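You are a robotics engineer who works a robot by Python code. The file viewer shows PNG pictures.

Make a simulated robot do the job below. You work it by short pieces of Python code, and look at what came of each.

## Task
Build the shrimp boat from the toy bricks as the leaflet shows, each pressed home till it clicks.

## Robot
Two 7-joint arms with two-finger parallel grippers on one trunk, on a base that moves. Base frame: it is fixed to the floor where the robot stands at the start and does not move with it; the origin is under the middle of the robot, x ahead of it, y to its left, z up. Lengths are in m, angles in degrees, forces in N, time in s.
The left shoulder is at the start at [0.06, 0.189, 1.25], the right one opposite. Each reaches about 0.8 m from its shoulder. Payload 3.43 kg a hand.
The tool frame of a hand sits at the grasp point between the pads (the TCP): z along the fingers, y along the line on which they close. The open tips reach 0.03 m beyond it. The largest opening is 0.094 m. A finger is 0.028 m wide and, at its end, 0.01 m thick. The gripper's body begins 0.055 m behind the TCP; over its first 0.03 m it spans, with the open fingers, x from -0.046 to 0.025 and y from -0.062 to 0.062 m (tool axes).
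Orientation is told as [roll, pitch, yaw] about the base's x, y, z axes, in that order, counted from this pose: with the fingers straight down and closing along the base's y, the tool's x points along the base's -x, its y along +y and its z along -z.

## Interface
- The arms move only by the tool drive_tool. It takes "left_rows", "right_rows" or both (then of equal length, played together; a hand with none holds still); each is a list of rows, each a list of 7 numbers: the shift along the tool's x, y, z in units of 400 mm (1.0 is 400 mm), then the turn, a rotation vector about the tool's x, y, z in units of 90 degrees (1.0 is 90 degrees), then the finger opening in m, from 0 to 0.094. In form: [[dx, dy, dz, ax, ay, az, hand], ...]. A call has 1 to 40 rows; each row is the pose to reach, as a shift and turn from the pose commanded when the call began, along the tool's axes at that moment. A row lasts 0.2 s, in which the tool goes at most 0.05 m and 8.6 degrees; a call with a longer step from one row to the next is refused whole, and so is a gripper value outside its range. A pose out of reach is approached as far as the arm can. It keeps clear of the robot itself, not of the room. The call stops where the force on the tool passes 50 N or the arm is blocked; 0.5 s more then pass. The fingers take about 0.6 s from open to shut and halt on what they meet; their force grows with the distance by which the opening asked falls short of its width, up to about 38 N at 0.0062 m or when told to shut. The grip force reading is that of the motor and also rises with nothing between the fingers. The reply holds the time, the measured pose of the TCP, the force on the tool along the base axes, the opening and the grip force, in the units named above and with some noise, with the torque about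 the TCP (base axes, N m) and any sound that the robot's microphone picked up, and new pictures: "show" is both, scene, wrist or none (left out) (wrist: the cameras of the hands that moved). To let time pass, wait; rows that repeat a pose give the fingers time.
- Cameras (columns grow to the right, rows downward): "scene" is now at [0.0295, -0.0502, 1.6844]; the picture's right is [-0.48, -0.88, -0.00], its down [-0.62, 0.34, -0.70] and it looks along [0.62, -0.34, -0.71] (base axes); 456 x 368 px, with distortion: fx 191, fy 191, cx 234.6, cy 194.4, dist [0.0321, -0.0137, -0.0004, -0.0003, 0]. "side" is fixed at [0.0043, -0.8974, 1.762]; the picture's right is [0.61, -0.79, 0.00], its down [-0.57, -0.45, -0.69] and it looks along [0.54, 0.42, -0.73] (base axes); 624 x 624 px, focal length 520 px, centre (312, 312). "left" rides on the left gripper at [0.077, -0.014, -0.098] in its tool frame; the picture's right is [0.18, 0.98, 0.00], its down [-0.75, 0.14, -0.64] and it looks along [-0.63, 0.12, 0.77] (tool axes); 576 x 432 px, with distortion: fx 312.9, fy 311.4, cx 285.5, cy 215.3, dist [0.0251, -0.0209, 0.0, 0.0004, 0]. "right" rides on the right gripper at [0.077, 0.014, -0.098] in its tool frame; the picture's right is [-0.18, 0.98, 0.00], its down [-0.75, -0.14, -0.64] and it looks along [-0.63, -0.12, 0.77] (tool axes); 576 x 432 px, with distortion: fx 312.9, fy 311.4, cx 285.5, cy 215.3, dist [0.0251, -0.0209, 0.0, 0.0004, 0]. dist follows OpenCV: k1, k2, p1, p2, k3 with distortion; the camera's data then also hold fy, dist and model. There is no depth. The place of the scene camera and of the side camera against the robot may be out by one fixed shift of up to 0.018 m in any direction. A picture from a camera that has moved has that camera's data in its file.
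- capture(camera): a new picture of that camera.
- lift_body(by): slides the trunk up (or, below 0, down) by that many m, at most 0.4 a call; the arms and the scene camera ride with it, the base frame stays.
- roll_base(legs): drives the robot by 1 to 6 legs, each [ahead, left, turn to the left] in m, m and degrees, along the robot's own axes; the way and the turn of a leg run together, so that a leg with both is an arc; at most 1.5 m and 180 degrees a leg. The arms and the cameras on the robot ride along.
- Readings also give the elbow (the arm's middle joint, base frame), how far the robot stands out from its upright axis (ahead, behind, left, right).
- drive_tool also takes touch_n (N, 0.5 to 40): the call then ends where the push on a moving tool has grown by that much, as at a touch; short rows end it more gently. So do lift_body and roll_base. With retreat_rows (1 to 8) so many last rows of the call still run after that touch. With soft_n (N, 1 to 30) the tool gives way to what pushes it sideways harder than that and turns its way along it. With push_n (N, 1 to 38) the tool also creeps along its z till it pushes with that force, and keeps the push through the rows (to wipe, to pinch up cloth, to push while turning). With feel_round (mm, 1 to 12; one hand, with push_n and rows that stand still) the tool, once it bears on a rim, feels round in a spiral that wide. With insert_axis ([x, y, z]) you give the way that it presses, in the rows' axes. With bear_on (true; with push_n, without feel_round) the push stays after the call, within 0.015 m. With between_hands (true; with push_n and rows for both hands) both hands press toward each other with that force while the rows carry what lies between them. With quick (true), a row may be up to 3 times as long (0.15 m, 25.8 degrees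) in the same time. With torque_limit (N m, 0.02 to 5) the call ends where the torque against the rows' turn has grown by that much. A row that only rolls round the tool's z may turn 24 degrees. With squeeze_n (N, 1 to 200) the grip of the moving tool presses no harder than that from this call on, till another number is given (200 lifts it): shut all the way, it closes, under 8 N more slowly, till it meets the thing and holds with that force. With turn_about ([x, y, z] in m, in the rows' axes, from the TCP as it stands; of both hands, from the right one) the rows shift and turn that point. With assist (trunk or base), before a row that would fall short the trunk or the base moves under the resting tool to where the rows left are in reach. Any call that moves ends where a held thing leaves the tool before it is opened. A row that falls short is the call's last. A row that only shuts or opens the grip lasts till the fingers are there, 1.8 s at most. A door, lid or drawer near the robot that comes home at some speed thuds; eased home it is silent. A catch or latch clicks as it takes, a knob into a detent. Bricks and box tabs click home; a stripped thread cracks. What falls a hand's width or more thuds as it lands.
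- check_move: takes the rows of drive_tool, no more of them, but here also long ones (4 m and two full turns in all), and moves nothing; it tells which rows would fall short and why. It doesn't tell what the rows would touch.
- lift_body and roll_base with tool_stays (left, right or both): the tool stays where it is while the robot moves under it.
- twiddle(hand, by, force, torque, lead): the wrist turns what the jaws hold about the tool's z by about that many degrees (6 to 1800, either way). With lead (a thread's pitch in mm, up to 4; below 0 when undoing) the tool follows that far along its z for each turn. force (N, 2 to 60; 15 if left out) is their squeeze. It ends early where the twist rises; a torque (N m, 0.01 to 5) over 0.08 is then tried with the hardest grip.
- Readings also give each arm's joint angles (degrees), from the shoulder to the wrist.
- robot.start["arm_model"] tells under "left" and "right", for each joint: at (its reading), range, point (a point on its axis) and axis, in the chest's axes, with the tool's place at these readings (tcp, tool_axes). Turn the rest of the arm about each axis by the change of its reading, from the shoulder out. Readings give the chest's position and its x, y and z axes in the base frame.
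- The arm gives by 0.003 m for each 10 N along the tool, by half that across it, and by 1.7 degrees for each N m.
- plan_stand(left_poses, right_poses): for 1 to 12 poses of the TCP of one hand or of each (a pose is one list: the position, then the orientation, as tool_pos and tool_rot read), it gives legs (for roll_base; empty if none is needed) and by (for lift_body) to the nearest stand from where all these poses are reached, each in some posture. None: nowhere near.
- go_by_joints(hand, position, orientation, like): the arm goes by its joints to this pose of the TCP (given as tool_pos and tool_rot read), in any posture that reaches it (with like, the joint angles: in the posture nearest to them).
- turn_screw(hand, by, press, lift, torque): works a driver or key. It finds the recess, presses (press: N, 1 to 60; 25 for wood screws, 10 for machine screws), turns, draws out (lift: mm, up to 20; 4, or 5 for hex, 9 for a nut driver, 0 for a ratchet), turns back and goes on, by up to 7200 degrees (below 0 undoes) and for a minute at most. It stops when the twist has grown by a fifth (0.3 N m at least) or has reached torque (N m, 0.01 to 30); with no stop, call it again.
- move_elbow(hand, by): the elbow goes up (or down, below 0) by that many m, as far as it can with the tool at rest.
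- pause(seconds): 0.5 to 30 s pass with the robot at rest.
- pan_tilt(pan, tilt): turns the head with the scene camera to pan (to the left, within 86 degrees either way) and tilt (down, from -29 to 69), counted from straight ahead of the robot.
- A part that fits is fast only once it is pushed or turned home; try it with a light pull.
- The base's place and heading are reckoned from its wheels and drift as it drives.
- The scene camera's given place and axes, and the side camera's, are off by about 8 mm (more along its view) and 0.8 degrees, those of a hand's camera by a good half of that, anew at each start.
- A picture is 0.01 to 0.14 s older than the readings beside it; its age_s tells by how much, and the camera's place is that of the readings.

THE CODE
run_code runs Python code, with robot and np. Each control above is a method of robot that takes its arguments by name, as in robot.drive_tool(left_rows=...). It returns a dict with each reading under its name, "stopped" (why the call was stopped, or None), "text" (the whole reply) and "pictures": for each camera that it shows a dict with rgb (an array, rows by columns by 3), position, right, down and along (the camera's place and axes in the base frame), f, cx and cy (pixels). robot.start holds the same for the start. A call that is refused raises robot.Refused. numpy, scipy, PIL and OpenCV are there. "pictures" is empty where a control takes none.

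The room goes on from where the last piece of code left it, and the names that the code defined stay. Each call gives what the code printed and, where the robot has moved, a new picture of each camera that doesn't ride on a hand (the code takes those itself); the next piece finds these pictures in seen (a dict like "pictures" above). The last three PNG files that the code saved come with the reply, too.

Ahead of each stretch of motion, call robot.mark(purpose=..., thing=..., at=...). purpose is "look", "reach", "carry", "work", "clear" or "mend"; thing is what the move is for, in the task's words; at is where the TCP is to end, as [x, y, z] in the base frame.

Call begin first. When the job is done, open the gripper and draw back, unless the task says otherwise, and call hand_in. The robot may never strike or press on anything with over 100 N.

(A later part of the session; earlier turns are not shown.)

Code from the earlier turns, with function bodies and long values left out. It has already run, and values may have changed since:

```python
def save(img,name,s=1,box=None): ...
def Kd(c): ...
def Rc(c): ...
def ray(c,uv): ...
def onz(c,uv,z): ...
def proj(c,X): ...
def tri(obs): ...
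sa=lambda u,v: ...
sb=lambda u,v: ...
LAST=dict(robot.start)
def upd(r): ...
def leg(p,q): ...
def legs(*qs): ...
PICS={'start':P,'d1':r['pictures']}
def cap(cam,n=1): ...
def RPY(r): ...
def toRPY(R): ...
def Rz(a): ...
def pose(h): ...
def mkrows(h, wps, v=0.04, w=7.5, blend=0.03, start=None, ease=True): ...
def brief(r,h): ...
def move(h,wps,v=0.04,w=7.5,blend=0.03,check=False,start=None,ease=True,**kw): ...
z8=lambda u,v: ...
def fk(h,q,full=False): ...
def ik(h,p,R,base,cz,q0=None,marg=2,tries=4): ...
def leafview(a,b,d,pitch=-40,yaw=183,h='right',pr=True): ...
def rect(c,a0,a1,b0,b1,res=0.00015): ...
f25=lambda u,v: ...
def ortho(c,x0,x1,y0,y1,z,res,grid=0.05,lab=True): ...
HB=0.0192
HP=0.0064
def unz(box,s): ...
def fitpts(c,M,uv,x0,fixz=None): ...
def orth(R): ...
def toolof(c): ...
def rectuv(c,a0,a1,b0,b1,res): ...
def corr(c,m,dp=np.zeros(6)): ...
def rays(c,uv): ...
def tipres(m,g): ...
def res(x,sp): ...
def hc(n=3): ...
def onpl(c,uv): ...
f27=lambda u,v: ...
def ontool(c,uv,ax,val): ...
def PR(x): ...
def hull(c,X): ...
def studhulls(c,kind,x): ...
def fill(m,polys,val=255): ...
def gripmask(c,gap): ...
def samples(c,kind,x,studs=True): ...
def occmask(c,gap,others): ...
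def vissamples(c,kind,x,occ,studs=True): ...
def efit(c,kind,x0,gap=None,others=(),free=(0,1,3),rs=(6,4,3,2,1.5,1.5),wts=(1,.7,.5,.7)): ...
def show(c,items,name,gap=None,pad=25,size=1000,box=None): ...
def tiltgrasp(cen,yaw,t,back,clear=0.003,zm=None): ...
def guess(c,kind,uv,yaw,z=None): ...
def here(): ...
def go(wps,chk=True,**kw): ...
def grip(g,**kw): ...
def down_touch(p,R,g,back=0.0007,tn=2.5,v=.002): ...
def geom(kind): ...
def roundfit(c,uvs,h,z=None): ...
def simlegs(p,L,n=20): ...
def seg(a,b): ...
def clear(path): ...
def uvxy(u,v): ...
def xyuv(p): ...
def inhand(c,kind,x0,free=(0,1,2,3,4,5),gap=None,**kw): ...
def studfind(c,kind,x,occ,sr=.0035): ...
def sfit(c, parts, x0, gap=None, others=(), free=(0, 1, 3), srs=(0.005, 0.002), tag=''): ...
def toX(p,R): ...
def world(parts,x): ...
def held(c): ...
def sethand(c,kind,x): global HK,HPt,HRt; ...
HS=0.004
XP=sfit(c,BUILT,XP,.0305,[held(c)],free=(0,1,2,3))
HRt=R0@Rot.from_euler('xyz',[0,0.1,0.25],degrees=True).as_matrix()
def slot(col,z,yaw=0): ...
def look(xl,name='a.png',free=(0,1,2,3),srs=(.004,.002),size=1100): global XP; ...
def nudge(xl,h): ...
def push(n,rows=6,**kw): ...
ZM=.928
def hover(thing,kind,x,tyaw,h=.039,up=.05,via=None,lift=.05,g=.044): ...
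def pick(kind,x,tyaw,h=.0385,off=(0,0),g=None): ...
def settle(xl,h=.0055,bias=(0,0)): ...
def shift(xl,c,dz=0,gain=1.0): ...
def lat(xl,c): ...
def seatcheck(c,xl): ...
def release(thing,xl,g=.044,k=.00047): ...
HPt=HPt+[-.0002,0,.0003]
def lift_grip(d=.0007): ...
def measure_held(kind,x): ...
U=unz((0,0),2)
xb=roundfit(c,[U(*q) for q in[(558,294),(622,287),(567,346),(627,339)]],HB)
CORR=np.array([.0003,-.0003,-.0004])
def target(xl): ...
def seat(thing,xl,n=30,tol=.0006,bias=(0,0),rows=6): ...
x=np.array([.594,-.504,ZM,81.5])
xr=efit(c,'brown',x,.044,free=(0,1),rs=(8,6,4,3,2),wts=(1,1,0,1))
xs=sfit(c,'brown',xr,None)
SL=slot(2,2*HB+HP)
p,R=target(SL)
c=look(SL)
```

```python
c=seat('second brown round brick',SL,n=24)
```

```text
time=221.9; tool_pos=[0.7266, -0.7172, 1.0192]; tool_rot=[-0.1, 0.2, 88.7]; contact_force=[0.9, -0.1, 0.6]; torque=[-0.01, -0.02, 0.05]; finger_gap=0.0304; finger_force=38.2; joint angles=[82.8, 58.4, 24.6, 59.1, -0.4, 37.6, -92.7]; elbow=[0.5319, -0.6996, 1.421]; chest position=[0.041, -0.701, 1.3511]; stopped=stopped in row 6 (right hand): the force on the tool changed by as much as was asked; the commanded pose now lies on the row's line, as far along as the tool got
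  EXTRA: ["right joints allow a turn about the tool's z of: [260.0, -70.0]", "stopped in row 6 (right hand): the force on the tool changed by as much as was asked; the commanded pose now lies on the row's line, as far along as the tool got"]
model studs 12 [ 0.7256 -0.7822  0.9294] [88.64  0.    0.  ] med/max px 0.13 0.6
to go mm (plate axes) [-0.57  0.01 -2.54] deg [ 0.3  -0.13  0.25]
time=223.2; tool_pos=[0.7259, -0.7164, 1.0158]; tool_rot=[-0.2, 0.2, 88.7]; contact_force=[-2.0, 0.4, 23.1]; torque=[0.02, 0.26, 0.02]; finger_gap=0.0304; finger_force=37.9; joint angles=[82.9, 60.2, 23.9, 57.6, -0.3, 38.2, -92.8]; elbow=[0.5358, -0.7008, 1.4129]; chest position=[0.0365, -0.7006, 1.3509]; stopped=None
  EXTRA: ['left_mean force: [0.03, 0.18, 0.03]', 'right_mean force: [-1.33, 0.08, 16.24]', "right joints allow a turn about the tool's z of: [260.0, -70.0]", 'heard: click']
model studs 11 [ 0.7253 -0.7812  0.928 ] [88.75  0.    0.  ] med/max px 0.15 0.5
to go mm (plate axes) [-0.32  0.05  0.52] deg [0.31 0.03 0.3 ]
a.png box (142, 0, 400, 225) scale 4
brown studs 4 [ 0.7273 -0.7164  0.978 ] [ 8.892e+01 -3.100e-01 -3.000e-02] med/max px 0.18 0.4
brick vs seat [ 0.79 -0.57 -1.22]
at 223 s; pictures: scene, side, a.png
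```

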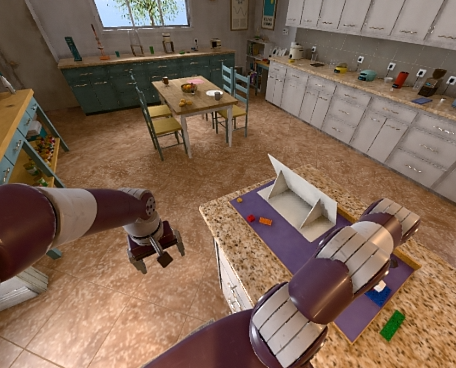

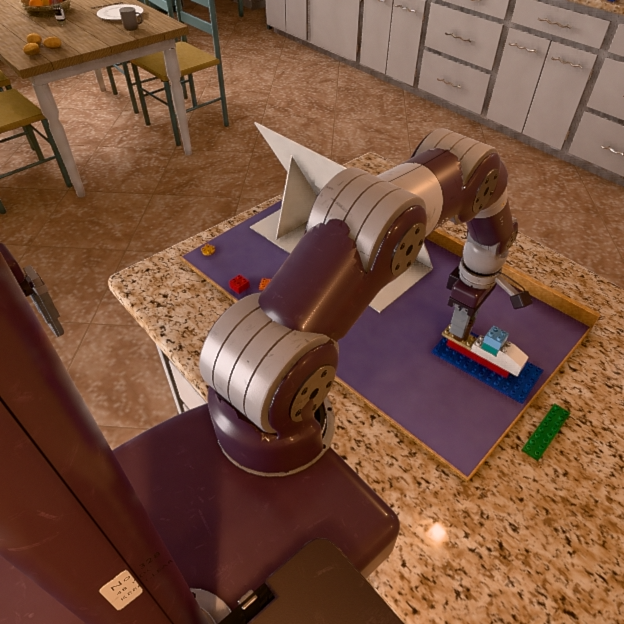

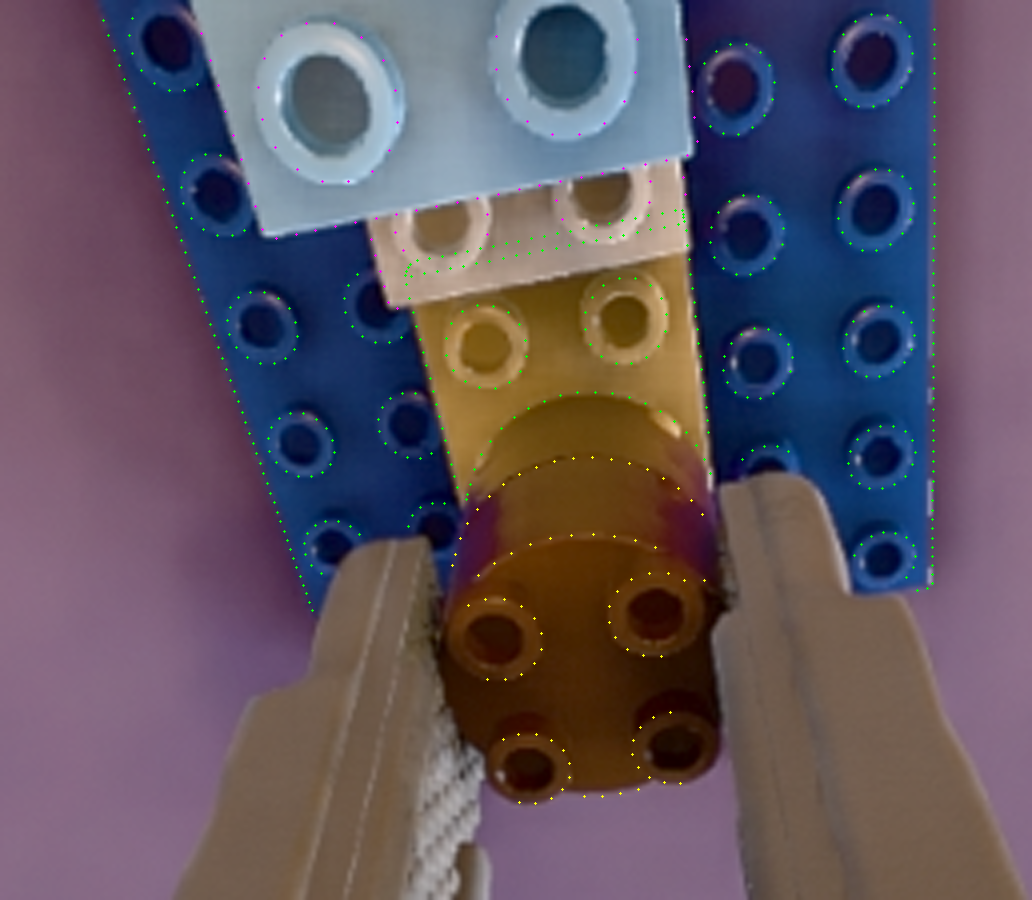

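```python
release('second brown round brick',SL,k=.0005)
x=np.array([.633,-.316,ZM,120.3]);p0,Rn=here()
via=[([.645,-.59,1.045],RPY([0,0,100]),.044)]
move('right',[(p0+[0,0,.035],Rn,None)]+via+[(x[:3]+[0,0,.075],RPY([0,0,120.3]),.044),(x[:3]+[0,0,.03],None,.044)],check=True,start=(p0,Rn))
print(ik('right',x[:3]+[0,0,.033],RPY([0,0,120.3]),[.0405,-.701,78.6],1.351))
```

```text
time=224.3; tool_pos=[0.7258, -0.7163, 1.0157]; tool_rot=[0.1, 0.2, 88.8]; contact_force=[-0.4, 0.7, 0.3]; torque=[-0.02, 0.01, 0.01]; finger_gap=0.0446; finger_force=0.1; joint angles=[82.9, 59.1, 24.5, 58.6, -0.3, 37.8, -92.8]; elbow=[0.534, -0.701, 1.4179]; chest position=[0.0405, -0.7009, 1.3526]; stopped=None
  EXTRA: ['left_mean force: [0.01, -0.08, -0.35]', 'right_mean force: [0.05, 0.22, 0.64]', "right joints allow a turn about the tool's z of: [260.0, -70.0]"]
14 every row is in reach
(array([ 36.1,  81.8,  20.8,  25.7,   0. ,  51.7, -77.8]), 0.0)
at 224 s; pictures: scene, side
```

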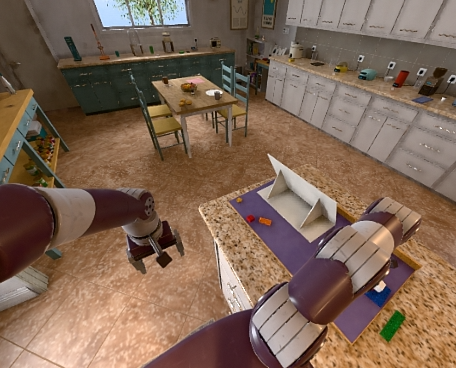

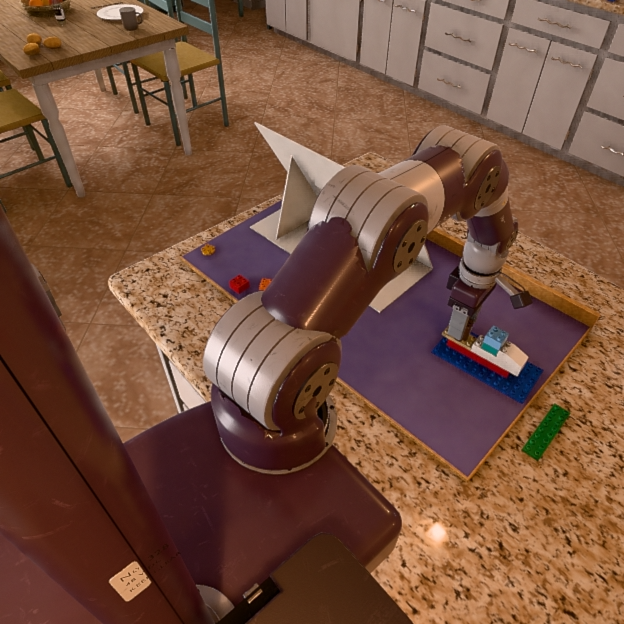

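```python
c=hover('orange 2x4 plate','p24',x,x[3],h=.033,up=.042,lift=.035,via=via)
xr=efit(c,'p24',x,.044,rs=(8,6,4,3,2));xs=sfit(c,'p24',xr,.044,free=(0,1,2,3));show(c,[('p24',xs)],'c.png',.044,size=600,pad=60)
assert np.linalg.norm(xs[:2]-x[:2])<.008 and abs(xs[3]-x[3])<3
def pickthin(kind,xs,tyaw,off=(0,0),g=.044,back=.0007):
    pr=xs[:3]+Rz(xs[3])@[off[0],off[1],.033];Rr=RPY([0,0,tyaw])
    go([(pr+[0,0,.022],Rr,g),(pr+[0,0,.006],Rr,g)],v=.015,blend=.008)
    down_touch(pr-[0,0,.005],Rr,g,back=0,tn=3)
    assert LAST['stopped']
    zc=here()[0][2];print('touch z',zc);assert abs(zc-pr[2])<.003
    lift_grip(back)
    y=np.array(xs[:4]);y[2]=here()[0][2]-.0333-back
    return measure_held(kind,y)
c=pickthin('p24',xs,xs[3])
SL=slot(6,4*HB);XP[2]=ZM;p,R=target(SL);print(toRPY(R))
robot.mark(purpose='carry',thing='orange 2x4 plate',at=p.tolist())
go([(c['tp']+[0,0,.045],c['tR'],0),([.645,-.60,1.065],RPY([0,0,100]),0),(p+[0,0,.032],R,0),(p+[0,0,.011],R,0)],v=.04,blend=.018)
c=look(SL)
```

```text
time=227.4; tool_pos=[0.6324, -0.3126, 1.0042]; tool_rot=[-0.1, 0.1, 120.6]; contact_force=[-0.9, -0.4, -0.1]; torque=[-0.01, 0.0, -0.06]; finger_gap=0.0446; finger_force=0.0; joint angles=[36.0, 74.2, 14.4, 42.9, -0.1, 48.5, -77.9]; elbow=[0.4642, -0.4685, 1.3625]; chest position=[0.0399, -0.7002, 1.3502]; stopped=None
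  EXTRA: ["right joints allow a turn about the tool's z of: [250.0, -90.0]"]
p24 fit [ 0.6338 -0.3143  0.928 ] [120.38] n 269 med px 0.13
p24 studs 8 [ 0.6337 -0.3142  0.9279] [120.44   0.     0.  ] med/max px 0.03 0.2
c.png box (188, 0, 386, 232) scale 2
time=229.2; tool_pos=[0.6331, -0.3178, 0.9688]; tool_rot=[-0.2, 0.0, 120.5]; contact_force=[0.2, -0.4, -0.9]; torque=[0.02, -0.02, 0.02]; finger_gap=0.0446; finger_force=0.1; joint angles=[36.3, 79.9, 13.7, 39.4, 0.0, 46.8, -78.2]; elbow=[0.4676, -0.4676, 1.3353]; chest position=[0.0397, -0.7002, 1.3501]; stopped=None
  EXTRA: ["right joints allow a turn about the tool's z of: [250.0, -90.0]"]
time=230.7; tool_pos=[0.6314, -0.3171, 0.9609]; tool_rot=[-0.1, 0.0, 120.5]; contact_force=[0.9, 0.5, 0.4]; torque=[-0.02, -0.03, 0.0]; finger_gap=0.0446; finger_force=0.1; joint angles=[36.2, 81.8, 12.8, 38.0, 0.0, 47.4, -78.1]; elbow=[0.4663, -0.4684, 1.3275]; chest position=[0.0396, -0.7004, 1.3501]; stopped=stopped in row 5 (right hand): the force on the tool changed by as much as was asked; the commanded pose now lies on the row's line, as far along as the tool got
  EXTRA: ["right joints allow a turn about the tool's z of: [250.0, -90.0]", "stopped in row 5 (right hand): the force on the tool changed by as much as was asked; the commanded pose now lies on the row's line, as far along as the tool got"]
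touch z 0.9618152293770394
time=231.8; tool_pos=[0.6318, -0.3165, 0.9626]; tool_rot=[0.1, -0.2, 120.1]; contact_force=[0.3, 0.5, 0.3]; torque=[0.0, -0.01, 0.0]; finger_gap=0.0307; finger_force=37.7; joint angles=[36.2, 81.5, 13.0, 38.3, 0.1, 47.2, -77.7]; elbow=[0.4633, -0.4694, 1.3258]; chest position=[0.0397, -0.7001, 1.3501]; stopped=None
  EXTRA: ["right joints allow a turn about the tool's z of: [250.0, -90.0]"]
p24 studs 8 [ 0.6316 -0.3139  0.9294] [120.39   0.     0.  ] med/max px 0.23 1.2
  in tool mm [-2.16 -0.28 34.  ] rot [-0.01  0.13  0.17]
p24 studs 8 [ 0.6319 -0.3146  0.9307] [120.3   0.    0. ] med/max px 0.14 0.6
  in tool mm [-1.37 -0.13 32.73] rot [-0.01  0.13  0.07]
p24 fit [ 0.6319 -0.3145  0.9304] [120.44] n 164 med px 0.13
  in tool mm [-1.48 -0.18 32.96] rot [-0.01  0.13  0.22]
mean
  in tool mm [-1.67 -0.2  33.23] rot [-0.01  0.13  0.15]
b.png box (223, 66, 343, 232) scale 3
[ 1.38519795e-02 -1.34620560e-01  8.85950409e+01]
time=236.0; tool_pos=[0.7229, -0.7852, 1.054]; tool_rot=[-0.5, -0.2, 88.7]; contact_force=[-0.3, 0.6, 0.1]; torque=[0.0, 0.01, -0.04]; finger_gap=0.0307; finger_force=37.3; joint angles=[91.0, 54.1, 24.2, 60.8, 0.3, 40.4, -101.2]; elbow=[0.5183, -0.7413, 1.441]; chest position=[0.0401, -0.7009, 1.3506]; stopped=None
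  EXTRA: ["right joints allow a turn about the tool's z of: [270.0, -70.0]"]
model studs 11 [ 0.7257 -0.7814  0.9284] [88.67  0.    0.  ] med/max px 0.05 0.6
to go mm (plate axes) [ 1.42 -2.48 -9.31] deg [ 0.57 -0.14 -0.19]
a.png box (161, 0, 386, 271) scale 4
at 236 s; pictures: scene, side, c.png, b.png, a.png
```

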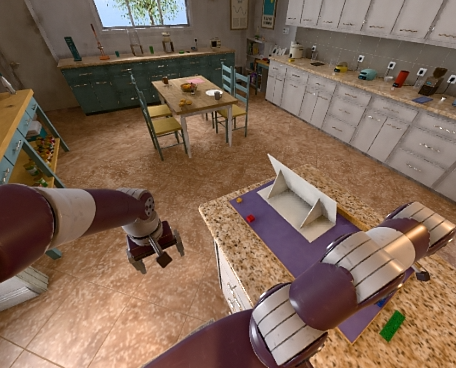

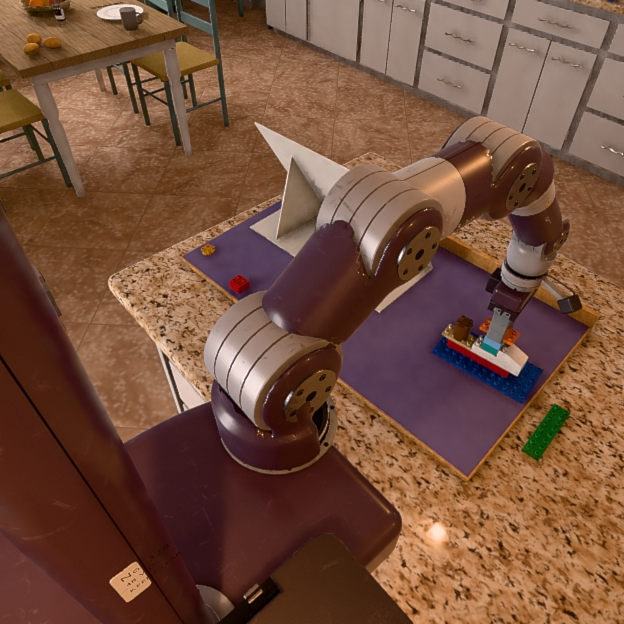

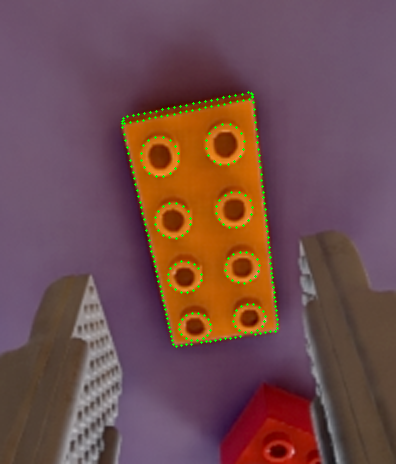

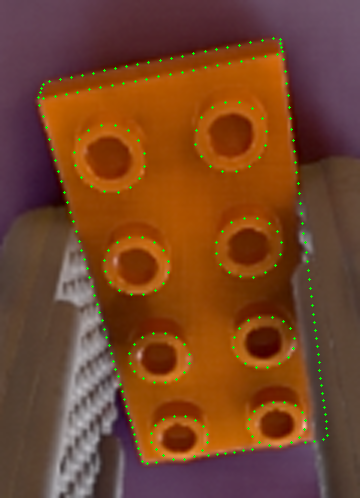

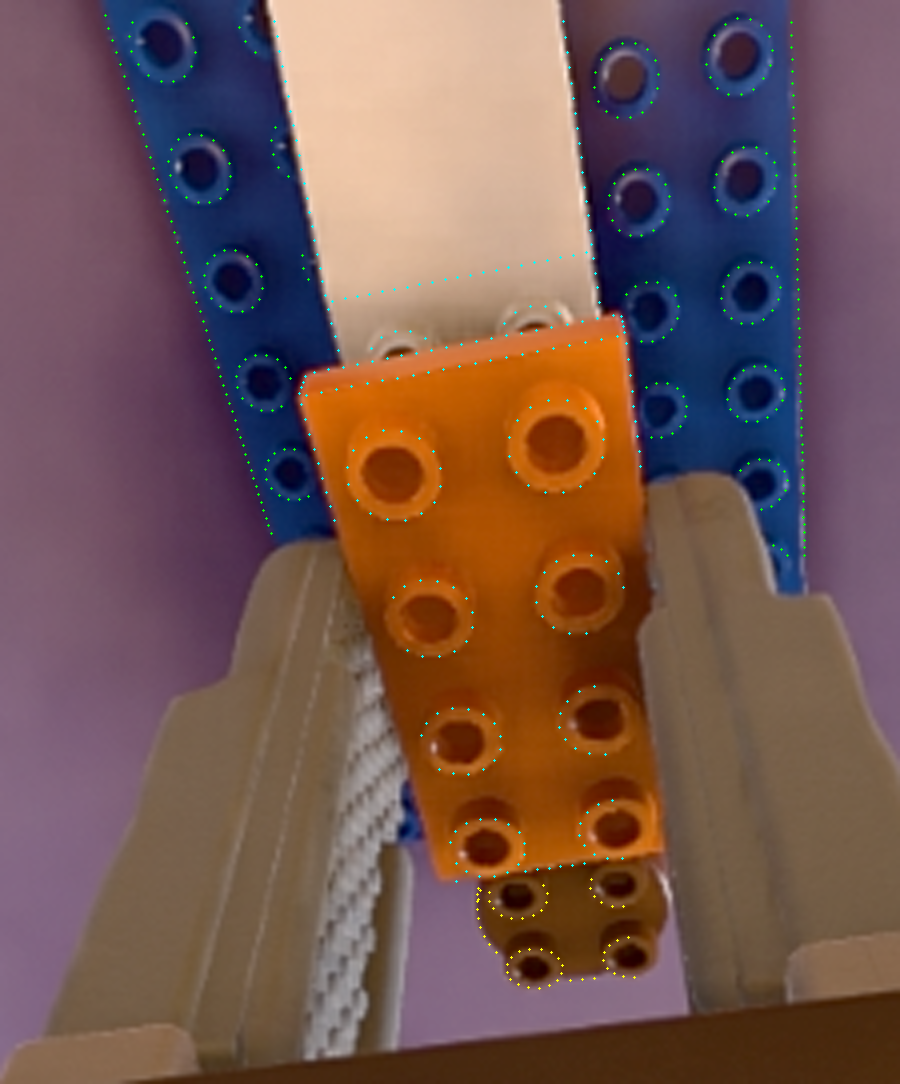

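```python
c=seat('orange 2x4 plate',SL,n=24)
```

```text
time=237.8; tool_pos=[0.7262, -0.784, 1.0499]; tool_rot=[0.4, -0.2, 88.3]; contact_force=[0.2, 0.6, 1.1]; torque=[-0.02, 0.01, 0.0]; finger_gap=0.0307; finger_force=37.9; joint angles=[90.6, 56.4, 23.0, 58.6, 0.2, 42.2, -100.4]; elbow=[0.5243, -0.7418, 1.4322]; chest position=[0.0402, -0.701, 1.3505]; stopped=stopped in row 6 (right hand): the force on the tool changed by as much as was asked; the commanded pose now lies on the row's line, as far along as the tool got
  EXTRA: ["right joints allow a turn about the tool's z of: [270.0, -70.0]", "stopped in row 6 (right hand): the force on the tool changed by as much as was asked; the commanded pose now lies on the row's line, as far along as the tool got"]
model studs 11 [ 0.7245 -0.7803  0.9286] [88.47  0.    0.  ] med/max px 0.13 0.3
to go mm (plate axes) [-0.44  1.79 -3.97] deg [-0.43  0.08  0.04]
time=238.3; tool_pos=[0.7245, -0.7829, 1.0489]; tool_rot=[0.2, -0.2, 88.3]; contact_force=[-0.4, 0.3, 0.7]; torque=[0.0, 0.0, 0.03]; finger_gap=0.0307; finger_force=37.6; joint angles=[90.7, 56.0, 23.3, 59.2, 0.2, 41.7, -100.6]; elbow=[0.5219, -0.74, 1.4343]; chest position=[0.0402, -0.701, 1.3505]; stopped=None
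  EXTRA: ["right joints allow a turn about the tool's z of: [270.0, -70.0]"]
model studs 11 [ 0.7251 -0.781   0.9276] [88.66  0.    0.  ] med/max px 0.12 0.7
to go mm (plate axes) [-0.2  -0.01 -3.52] deg [-0.32  0.1   0.19]
time=239.7; tool_pos=[0.7233, -0.7833, 1.0437]; tool_rot=[-0.1, -0.1, 88.2]; contact_force=[-4.3, 1.4, 24.6]; torque=[0.04, 0.09, -0.01]; finger_gap=0.0307; finger_force=37.8; joint angles=[90.7, 57.6, 22.9, 57.8, 0.3, 41.7, -100.6]; elbow=[0.527, -0.7384, 1.4273]; chest position=[0.0353, -0.6997, 1.3512]; stopped=None
  EXTRA: ['left_mean force: [-0.13, 0.34, 0.3]', 'right_mean force: [-1.54, 0.97, 15.3]', "right joints allow a turn about the tool's z of: [270.0, -70.0]", 'heard: click']
model studs 15 [ 0.7255 -0.7816  0.9288] [88.61  0.    0.  ] med/max px 0.12 0.3
to go mm (plate axes) [-0.29 -0.07  0.14] deg [ 0.04 -0.01  0.19]
a.png box (158, 0, 391, 278) scale 3
p24 studs 8 [ 0.7256 -0.7815  1.012 ] [ 8.841e+01 -4.000e-02  1.000e-02] med/max px 0.13 0.4
brick vs seat [ 0.14 -0.18  0.  ]
at 240 s; pictures: scene, side, a.png
```

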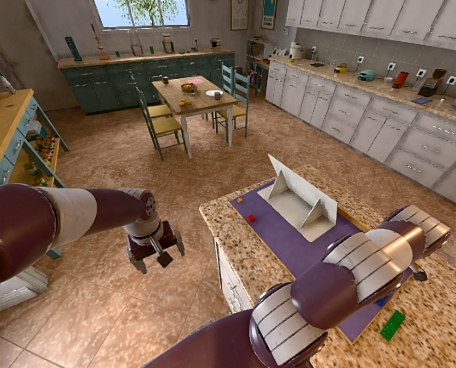

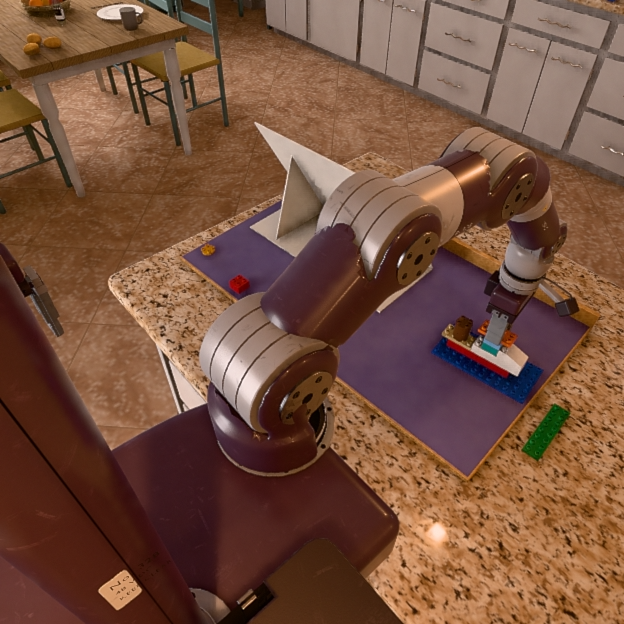

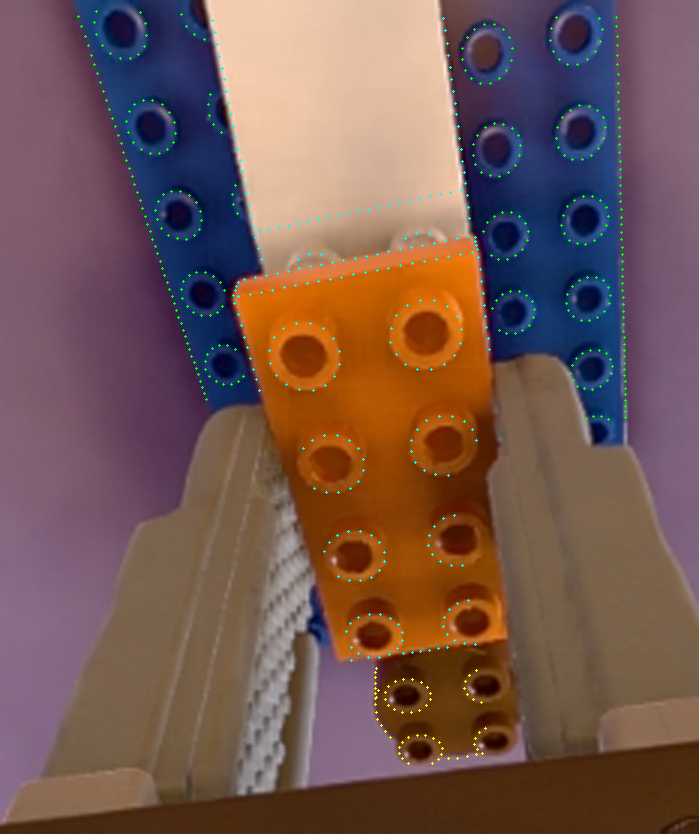

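```python
release('orange 2x4 plate',SL,k=.0005)
x=np.array([.652,-.932,.916,-4.])
c=hover('green 2x8 plate','green',x,x[3],h=.033,up=.055,lift=.03,via=[([.675,-.88,1.07],RPY([0,0,20]),.044)])
xr=efit(c,'green',x,.044,rs=(10,8,6,4,3,2));xs=sfit(c,'green',xr,.044,free=(0,1,2,3));show(c,[('green',xs)],'a.png',.044,size=1000,pad=100)
```

```text
time=240.8; tool_pos=[0.7229, -0.7829, 1.0438]; tool_rot=[0.4, -0.1, 88.3]; contact_force=[-0.3, 0.4, -0.2]; torque=[-0.02, -0.04, -0.01]; finger_gap=0.0437; finger_force=0.1; joint angles=[90.6, 56.5, 23.3, 58.8, 0.2, 41.7, -100.5]; elbow=[0.5222, -0.7418, 1.4339]; chest position=[0.0411, -0.7017, 1.3504]; stopped=None
  EXTRA: ['left_mean force: [-0.17, -0.13, 0.1]', 'right_mean force: [-0.57, 0.27, 0.82]', "right joints allow a turn about the tool's z of: [270.0, -70.0]"]
time=245.0; tool_pos=[0.6497, -0.9342, 1.005]; tool_rot=[0.0, 0.1, -3.8]; contact_force=[-0.4, 0.1, 0.1]; torque=[0.03, 0.02, 0.03]; finger_gap=0.0437; finger_force=0.1; joint angles=[110.1, 59.7, 25.6, 58.8, 0.0, 36.0, -27.7]; elbow=[0.4891, -0.8345, 1.4101]; chest position=[0.0408, -0.7022, 1.3505]; stopped=None
  EXTRA: ["right joints allow a turn about the tool's z of: [200.0, -140.0]"]
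green fit [ 0.6557 -0.933   0.916 ] [-5.45] n 374 med px 0.74
green studs 15 [ 0.6566 -0.933   0.9159] [-5.07  0.    0.  ] med/max px 0.06 0.2
a.png box (137, 0, 425, 307) scale 3
at 245 s; pictures: scene, side, a.png
```

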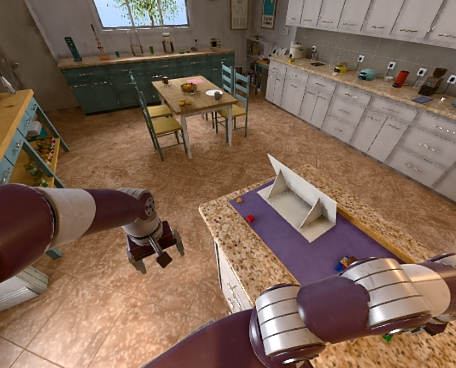

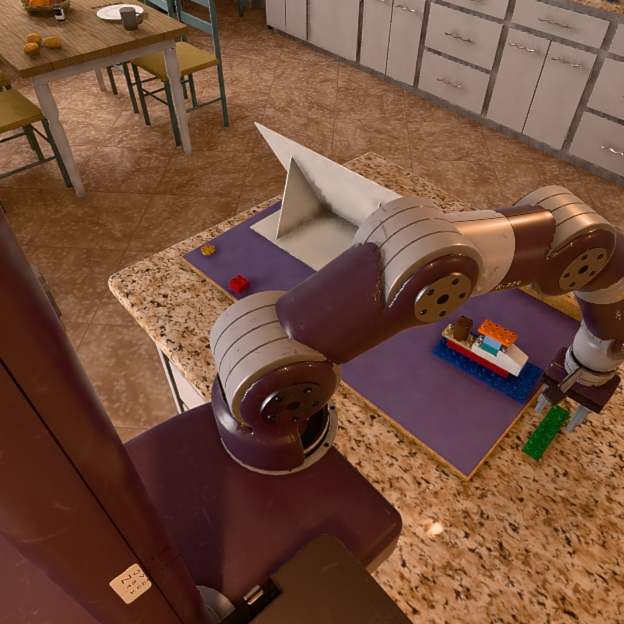

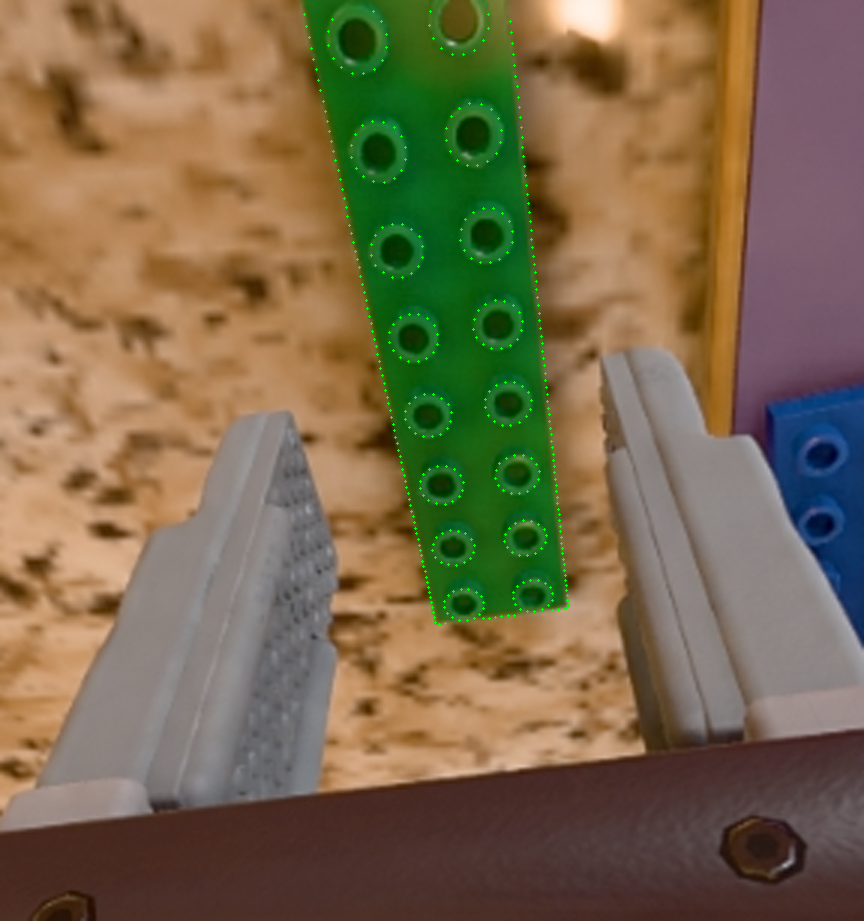

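```python
c=pickthin('green',xs,xs[3])
SL=slot(2,3*HB+HP,-90);XP[2]=ZM;p,R=target(SL);print(toRPY(R));ax=Rz(XP[3])[:,0]
robot.mark(purpose='carry',thing='green 2x8 plate',at=p.tolist())
go([(c['tp']+[0,0,.04],c['tR'],0),([.675,-.875,1.085],R,0),(p+ax*.004+[0,0,.053],R,0),(p+ax*.004+[0,0,.011],R,0)],v=.035,blend=.015)
c=look(SL)
```

```text
time=246.4; tool_pos=[0.6552, -0.9341, 0.9552]; tool_rot=[0.4, -0.2, -5.0]; contact_force=[0.2, -0.1, 0.6]; torque=[0.01, -0.01, -0.02]; finger_gap=0.0437; finger_force=0.1; joint angles=[110.0, 69.4, 23.6, 51.8, 0.7, 35.0, -27.0]; elbow=[0.4948, -0.8393, 1.3637]; chest position=[0.0397, -0.7021, 1.3513]; stopped=None
  EXTRA: ["right joints allow a turn about the tool's z of: [190.0, -140.0]"]
time=248.0; tool_pos=[0.6552, -0.9324, 0.9493]; tool_rot=[-0.3, -0.2, -5.0]; contact_force=[-0.1, -0.6, -0.5]; torque=[0.01, 0.03, 0.03]; finger_gap=0.0437; finger_force=0.3; joint angles=[109.7, 70.1, 23.8, 51.5, -0.2, 34.2, -25.9]; elbow=[0.4945, -0.8364, 1.3611]; chest position=[0.0395, -0.702, 1.3512]; stopped=stopped in row 5 (right hand): the force on the tool changed by as much as was asked; the commanded pose now lies on the row's line, as far along as the tool got
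  EXTRA: ["right joints allow a turn about the tool's z of: [190.0, -140.0]", "stopped in row 5 (right hand): the force on the tool changed by as much as was asked; the commanded pose now lies on the row's line, as far along as the tool got"]
touch z 0.9489364186083692
time=248.7; tool_pos=[0.6544, -0.9345, 0.9507]; tool_rot=[-0.2, -0.1, -5.0]; contact_force=[-0.6, -0.5, 0.2]; torque=[0.05, 0.01, 0.02]; finger_gap=0.0308; finger_force=38.4; joint angles=[109.8, 70.1, 23.7, 51.5, -0.2, 34.4, -26.0]; elbow=[0.4945, -0.8364, 1.3611]; chest position=[0.0396, -0.7021, 1.3512]; stopped=None
  EXTRA: ["right joints allow a turn about the tool's z of: [190.0, -140.0]"]
green studs 15 [ 0.6561 -0.933   0.9158] [-4.9  0.   0. ] med/max px 0.19 1.1
  in tool mm [-0.96 -0.22 34.  ] rot [ 0.3  -0.02  0.04]
green studs 15 [ 0.6558 -0.9329  0.9164] [-4.92  0.    0.  ] med/max px 0.12 0.6
  in tool mm [-0.62 -0.15 33.34] rot [ 0.3  -0.02  0.02]
green fit [ 0.6563 -0.933   0.9157] [-4.82] n 242 med px 0.25
  in tool mm [-1.11 -0.12 34.07] rot [ 0.3  -0.02  0.12]
mean
  in tool mm [-0.9  -0.16 33.8 ] rot [ 0.3  -0.02  0.06]
b.png box (197, 0, 348, 271) scale 2
[-0.29557842  0.01760713 -1.45144684]
time=252.2; tool_pos=[0.7285, -0.715, 1.044]; tool_rot=[-0.2, 0.1, -1.6]; contact_force=[0.0, -0.7, -0.4]; torque=[0.02, 0.03, 0.02]; finger_gap=0.0308; finger_force=38.6; joint angles=[82.6, 54.9, 24.6, 60.7, -0.4, 39.6, -2.3]; elbow=[0.5235, -0.7006, 1.4392]; chest position=[0.042, -0.7011, 1.3515]; stopped=None
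  EXTRA: ["right joints allow a turn about the tool's z of: [170.0, -170.0]"]
model studs 24 [ 0.7256 -0.7824  0.929 ] [88.65  0.    0.  ] med/max px 0.26 0.9
to go mm (plate axes) [ -3.73   1.55 -10.87] deg [0.05 0.09 0.09]
a.png box (0, 0, 363, 280) scale 3
at 252 s; pictures: scene, side, b.png, a.png
```

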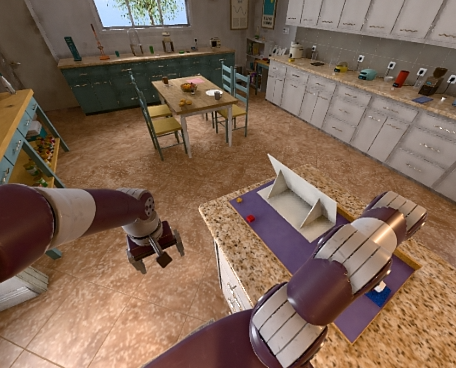

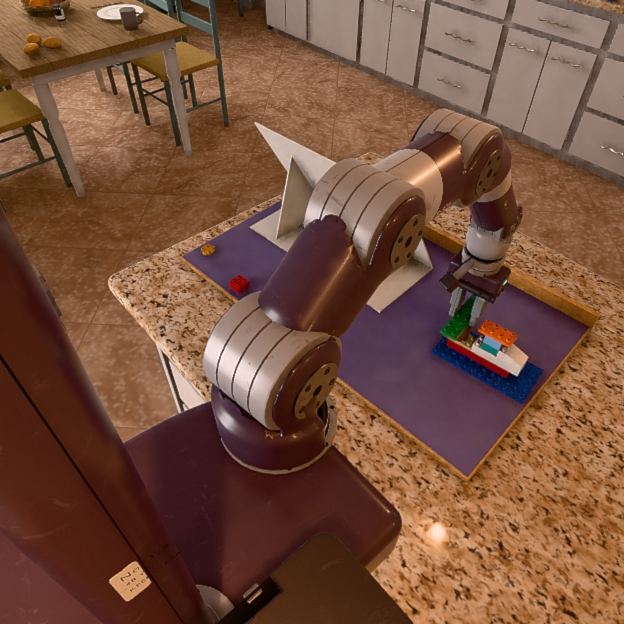

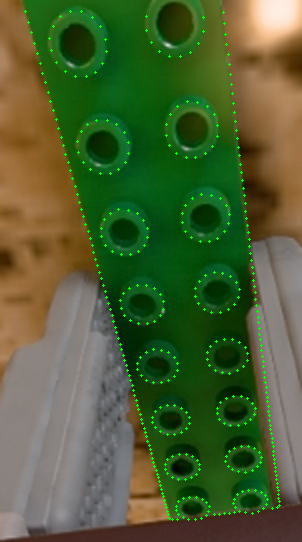

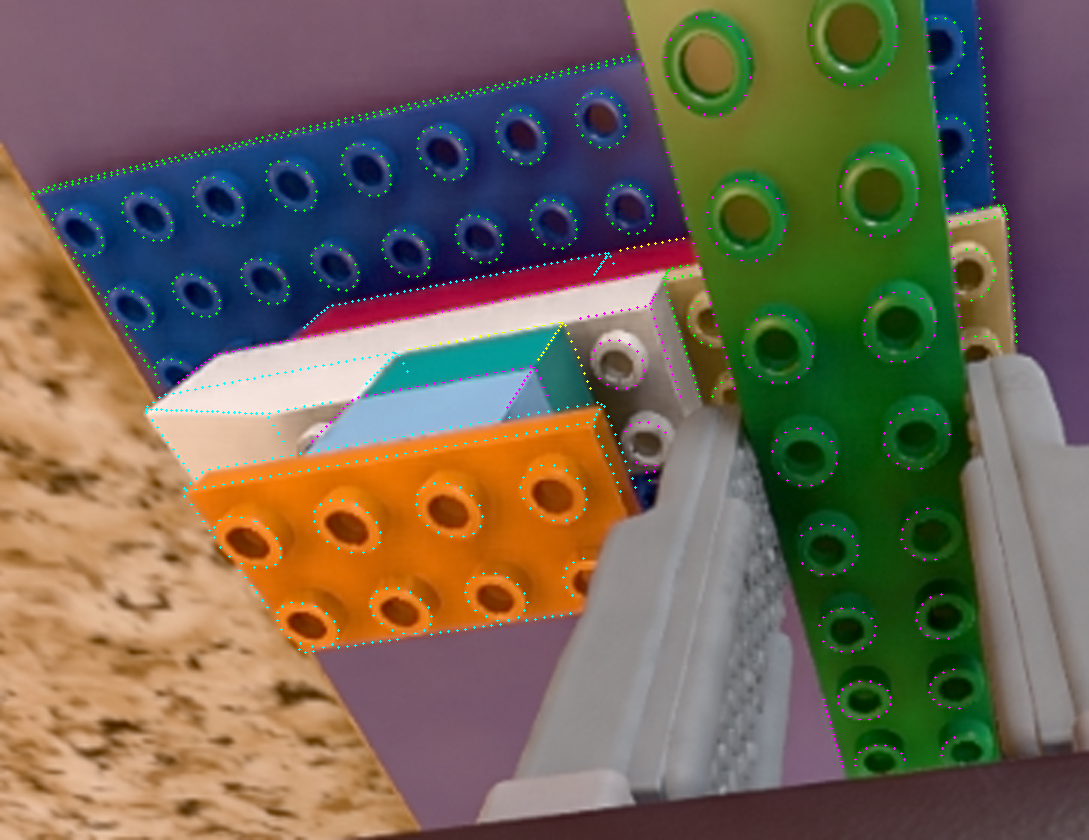

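```python
CORR=np.array([-.0001,-.0004,-.0003])
c=seat('green 2x8 plate',SL,n=24)
```

```text
time=254.2; tool_pos=[0.7253, -0.72, 1.0356]; tool_rot=[-0.2, 0.0, -1.5]; contact_force=[-1.5, -0.7, -0.7]; torque=[0.01, 0.04, 0.0]; finger_gap=0.0308; finger_force=38.2; joint angles=[83.1, 55.9, 24.9, 60.4, -0.4, 38.8, -2.7]; elbow=[0.5261, -0.6996, 1.4292]; chest position=[0.0417, -0.7011, 1.3514]; stopped=stopped in row 7 (right hand): the force on the tool changed by as much as was asked; the commanded pose now lies on the row's line, as far along as the tool got
  EXTRA: ["right joints allow a turn about the tool's z of: [170.0, -170.0]", "stopped in row 7 (right hand): the force on the tool changed by as much as was asked; the commanded pose now lies on the row's line, as far along as the tool got"]
model studs 27 [ 0.7258 -0.7824  0.9295] [88.94  0.    0.  ] med/max px 0.21 1.1
to go mm (plate axes) [ 0.03  0.25 -2.82] deg [0.07 0.02 0.27]
time=255.6; tool_pos=[0.7259, -0.7192, 1.0325]; tool_rot=[-0.3, -0.1, -1.5]; contact_force=[-3.4, 2.2, 22.2]; torque=[0.06, 0.24, 0.05]; finger_gap=0.0308; finger_force=37.4; joint angles=[83.1, 57.7, 24.2, 58.8, -0.3, 39.2, -2.8]; elbow=[0.5311, -0.7041, 1.4217]; chest position=[0.0356, -0.7005, 1.3515]; stopped=None
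  EXTRA: ['left_mean force: [0.07, -0.04, -0.24]', 'right_mean force: [-2.88, 1.1, 15.34]', "right joints allow a turn about the tool's z of: [170.0, -170.0]", 'heard: click']
model studs 27 [ 0.7256 -0.7822  0.9289] [88.89  0.    0.  ] med/max px 0.18 1.1
to go mm (plate axes) [0.01 0.39 0.59] deg [ 0.16 -0.02  0.32]
a.png box (0, 0, 374, 280) scale 2
green studs 15 [ 0.7276 -0.7184  0.9987] [-1.43 -0.02 -0.16] med/max px 0.14 7.8
brick vs seat [-0.18 -0.75 -0.6 ]
at 256 s; pictures: scene, side, a.png
```

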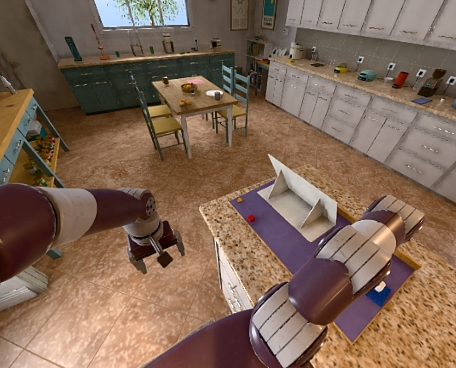

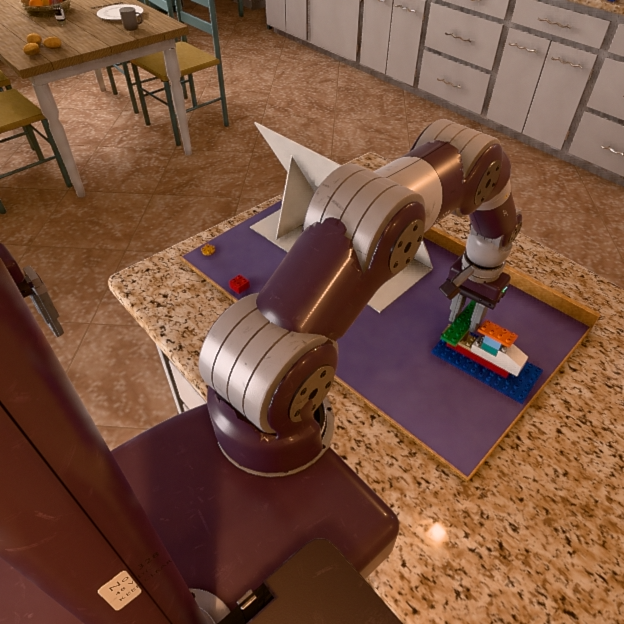

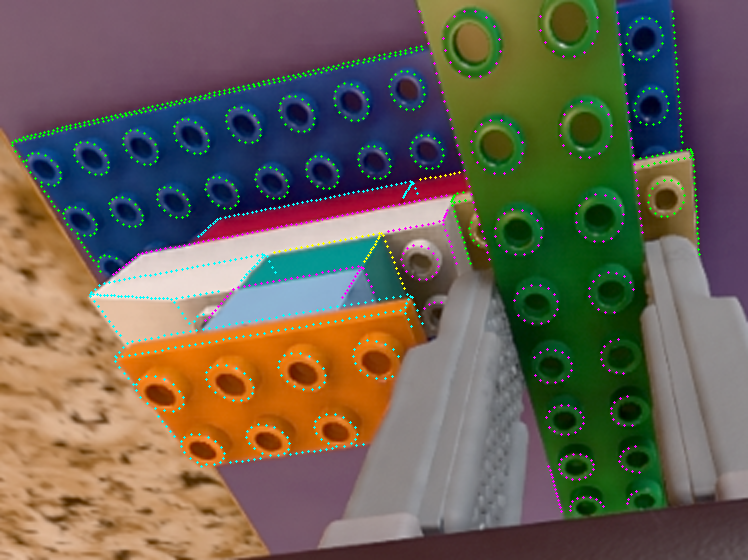

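```python
release('green 2x8 plate',SL,g=.036,k=.00052)
cc=PICS['n1'];U=unz((0,0),2);a_=onz(cc,U(527,222),ZM+HP+HS);b_=onz(cc,U(550,210),ZM+HP+HS);print(a_,b_,np.degrees(np.arctan2(*(b_-a_)[[1,0]])))
p0,Rn=here()
go([(p0+[0,.0005,.035],Rn,.036)],v=.012)
robot.mark(purpose='reach',thing='yellow round plate',at=[.625,-.105,.962])
go([([.64,-.60,1.07],RPY([0,0,0]),.044),([.605,-.385,1.03],RPY([0,0,5]),.044)])
r=upd(robot.roll_base(legs=legs(uvxy(-.26,.09)+[78.6])));brief(r,'right');print(xyuv(r['chest position']))
c=hc();PICS['y1']=c;save(c['rgb'],'a.png',2)
```

```text
time=256.7; tool_pos=[0.7264, -0.7191, 1.0327]; tool_rot=[-0.2, 0.0, -1.4]; contact_force=[0.0, 0.1, -0.3]; torque=[0.01, -0.02, 0.03]; finger_gap=0.0358; finger_force=0.1; joint angles=[83.1, 56.5, 24.7, 59.9, -0.3, 38.8, -2.7]; elbow=[0.5298, -0.7021, 1.429]; chest position=[0.0408, -0.7012, 1.3494]; stopped=None
  EXTRA: ['left_mean force: [0.18, 0.49, -0.21]', 'right_mean force: [-0.74, 0.14, 0.39]', "right joints allow a turn about the tool's z of: [170.0, -170.0]"]
[ 0.62426376 -0.13202572  0.9384    ] [ 0.62252368 -0.11606139  0.9384    ] 96.22058793257807
time=257.8; tool_pos=[0.7261, -0.7179, 1.0678]; tool_rot=[-0.2, -0.1, -1.4]; contact_force=[0.4, -0.1, 0.1]; torque=[0.01, 0.0, 0.02]; finger_gap=0.0358; finger_force=0.0; joint angles=[83.1, 51.2, 24.7, 63.1, -0.3, 40.9, -2.7]; elbow=[0.5205, -0.7008, 1.4543]; chest position=[0.0405, -0.7012, 1.3494]; stopped=None
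  EXTRA: ["right joints allow a turn about the tool's z of: [170.0, -170.0]"]
time=260.5; tool_pos=[0.6056, -0.3847, 1.0294]; tool_rot=[-0.2, -0.2, 4.7]; contact_force=[0.7, 0.2, 0.3]; torque=[0.01, -0.01, 0.03]; finger_gap=0.0439; finger_force=0.1; joint angles=[40.1, 52.6, 28.1, 64.7, -0.3, 34.3, 34.1]; elbow=[0.4588, -0.5008, 1.4404]; chest position=[0.0395, -0.6991, 1.3509]; stopped=None
  EXTRA: ["right joints allow a turn about the tool's z of: [130.0, -200.0]"]
time=262.5; tool_pos=[0.6174, -0.1408, 1.0303]; tool_rot=[-0.1, -0.2, 4.7]; contact_force=[0.6, -0.7, 0.7]; torque=[-0.01, 0.03, -0.01]; finger_gap=0.0439; finger_force=0.0; joint angles=[40.2, 52.5, 28.1, 64.8, -0.3, 34.4, 34.0]; elbow=[0.4735, -0.2544, 1.4373]; chest position=[0.053, -0.4552, 1.3497]; stopped=None
[-0.259  0.084]
at 263 s; pictures: scene, side, a.png
```

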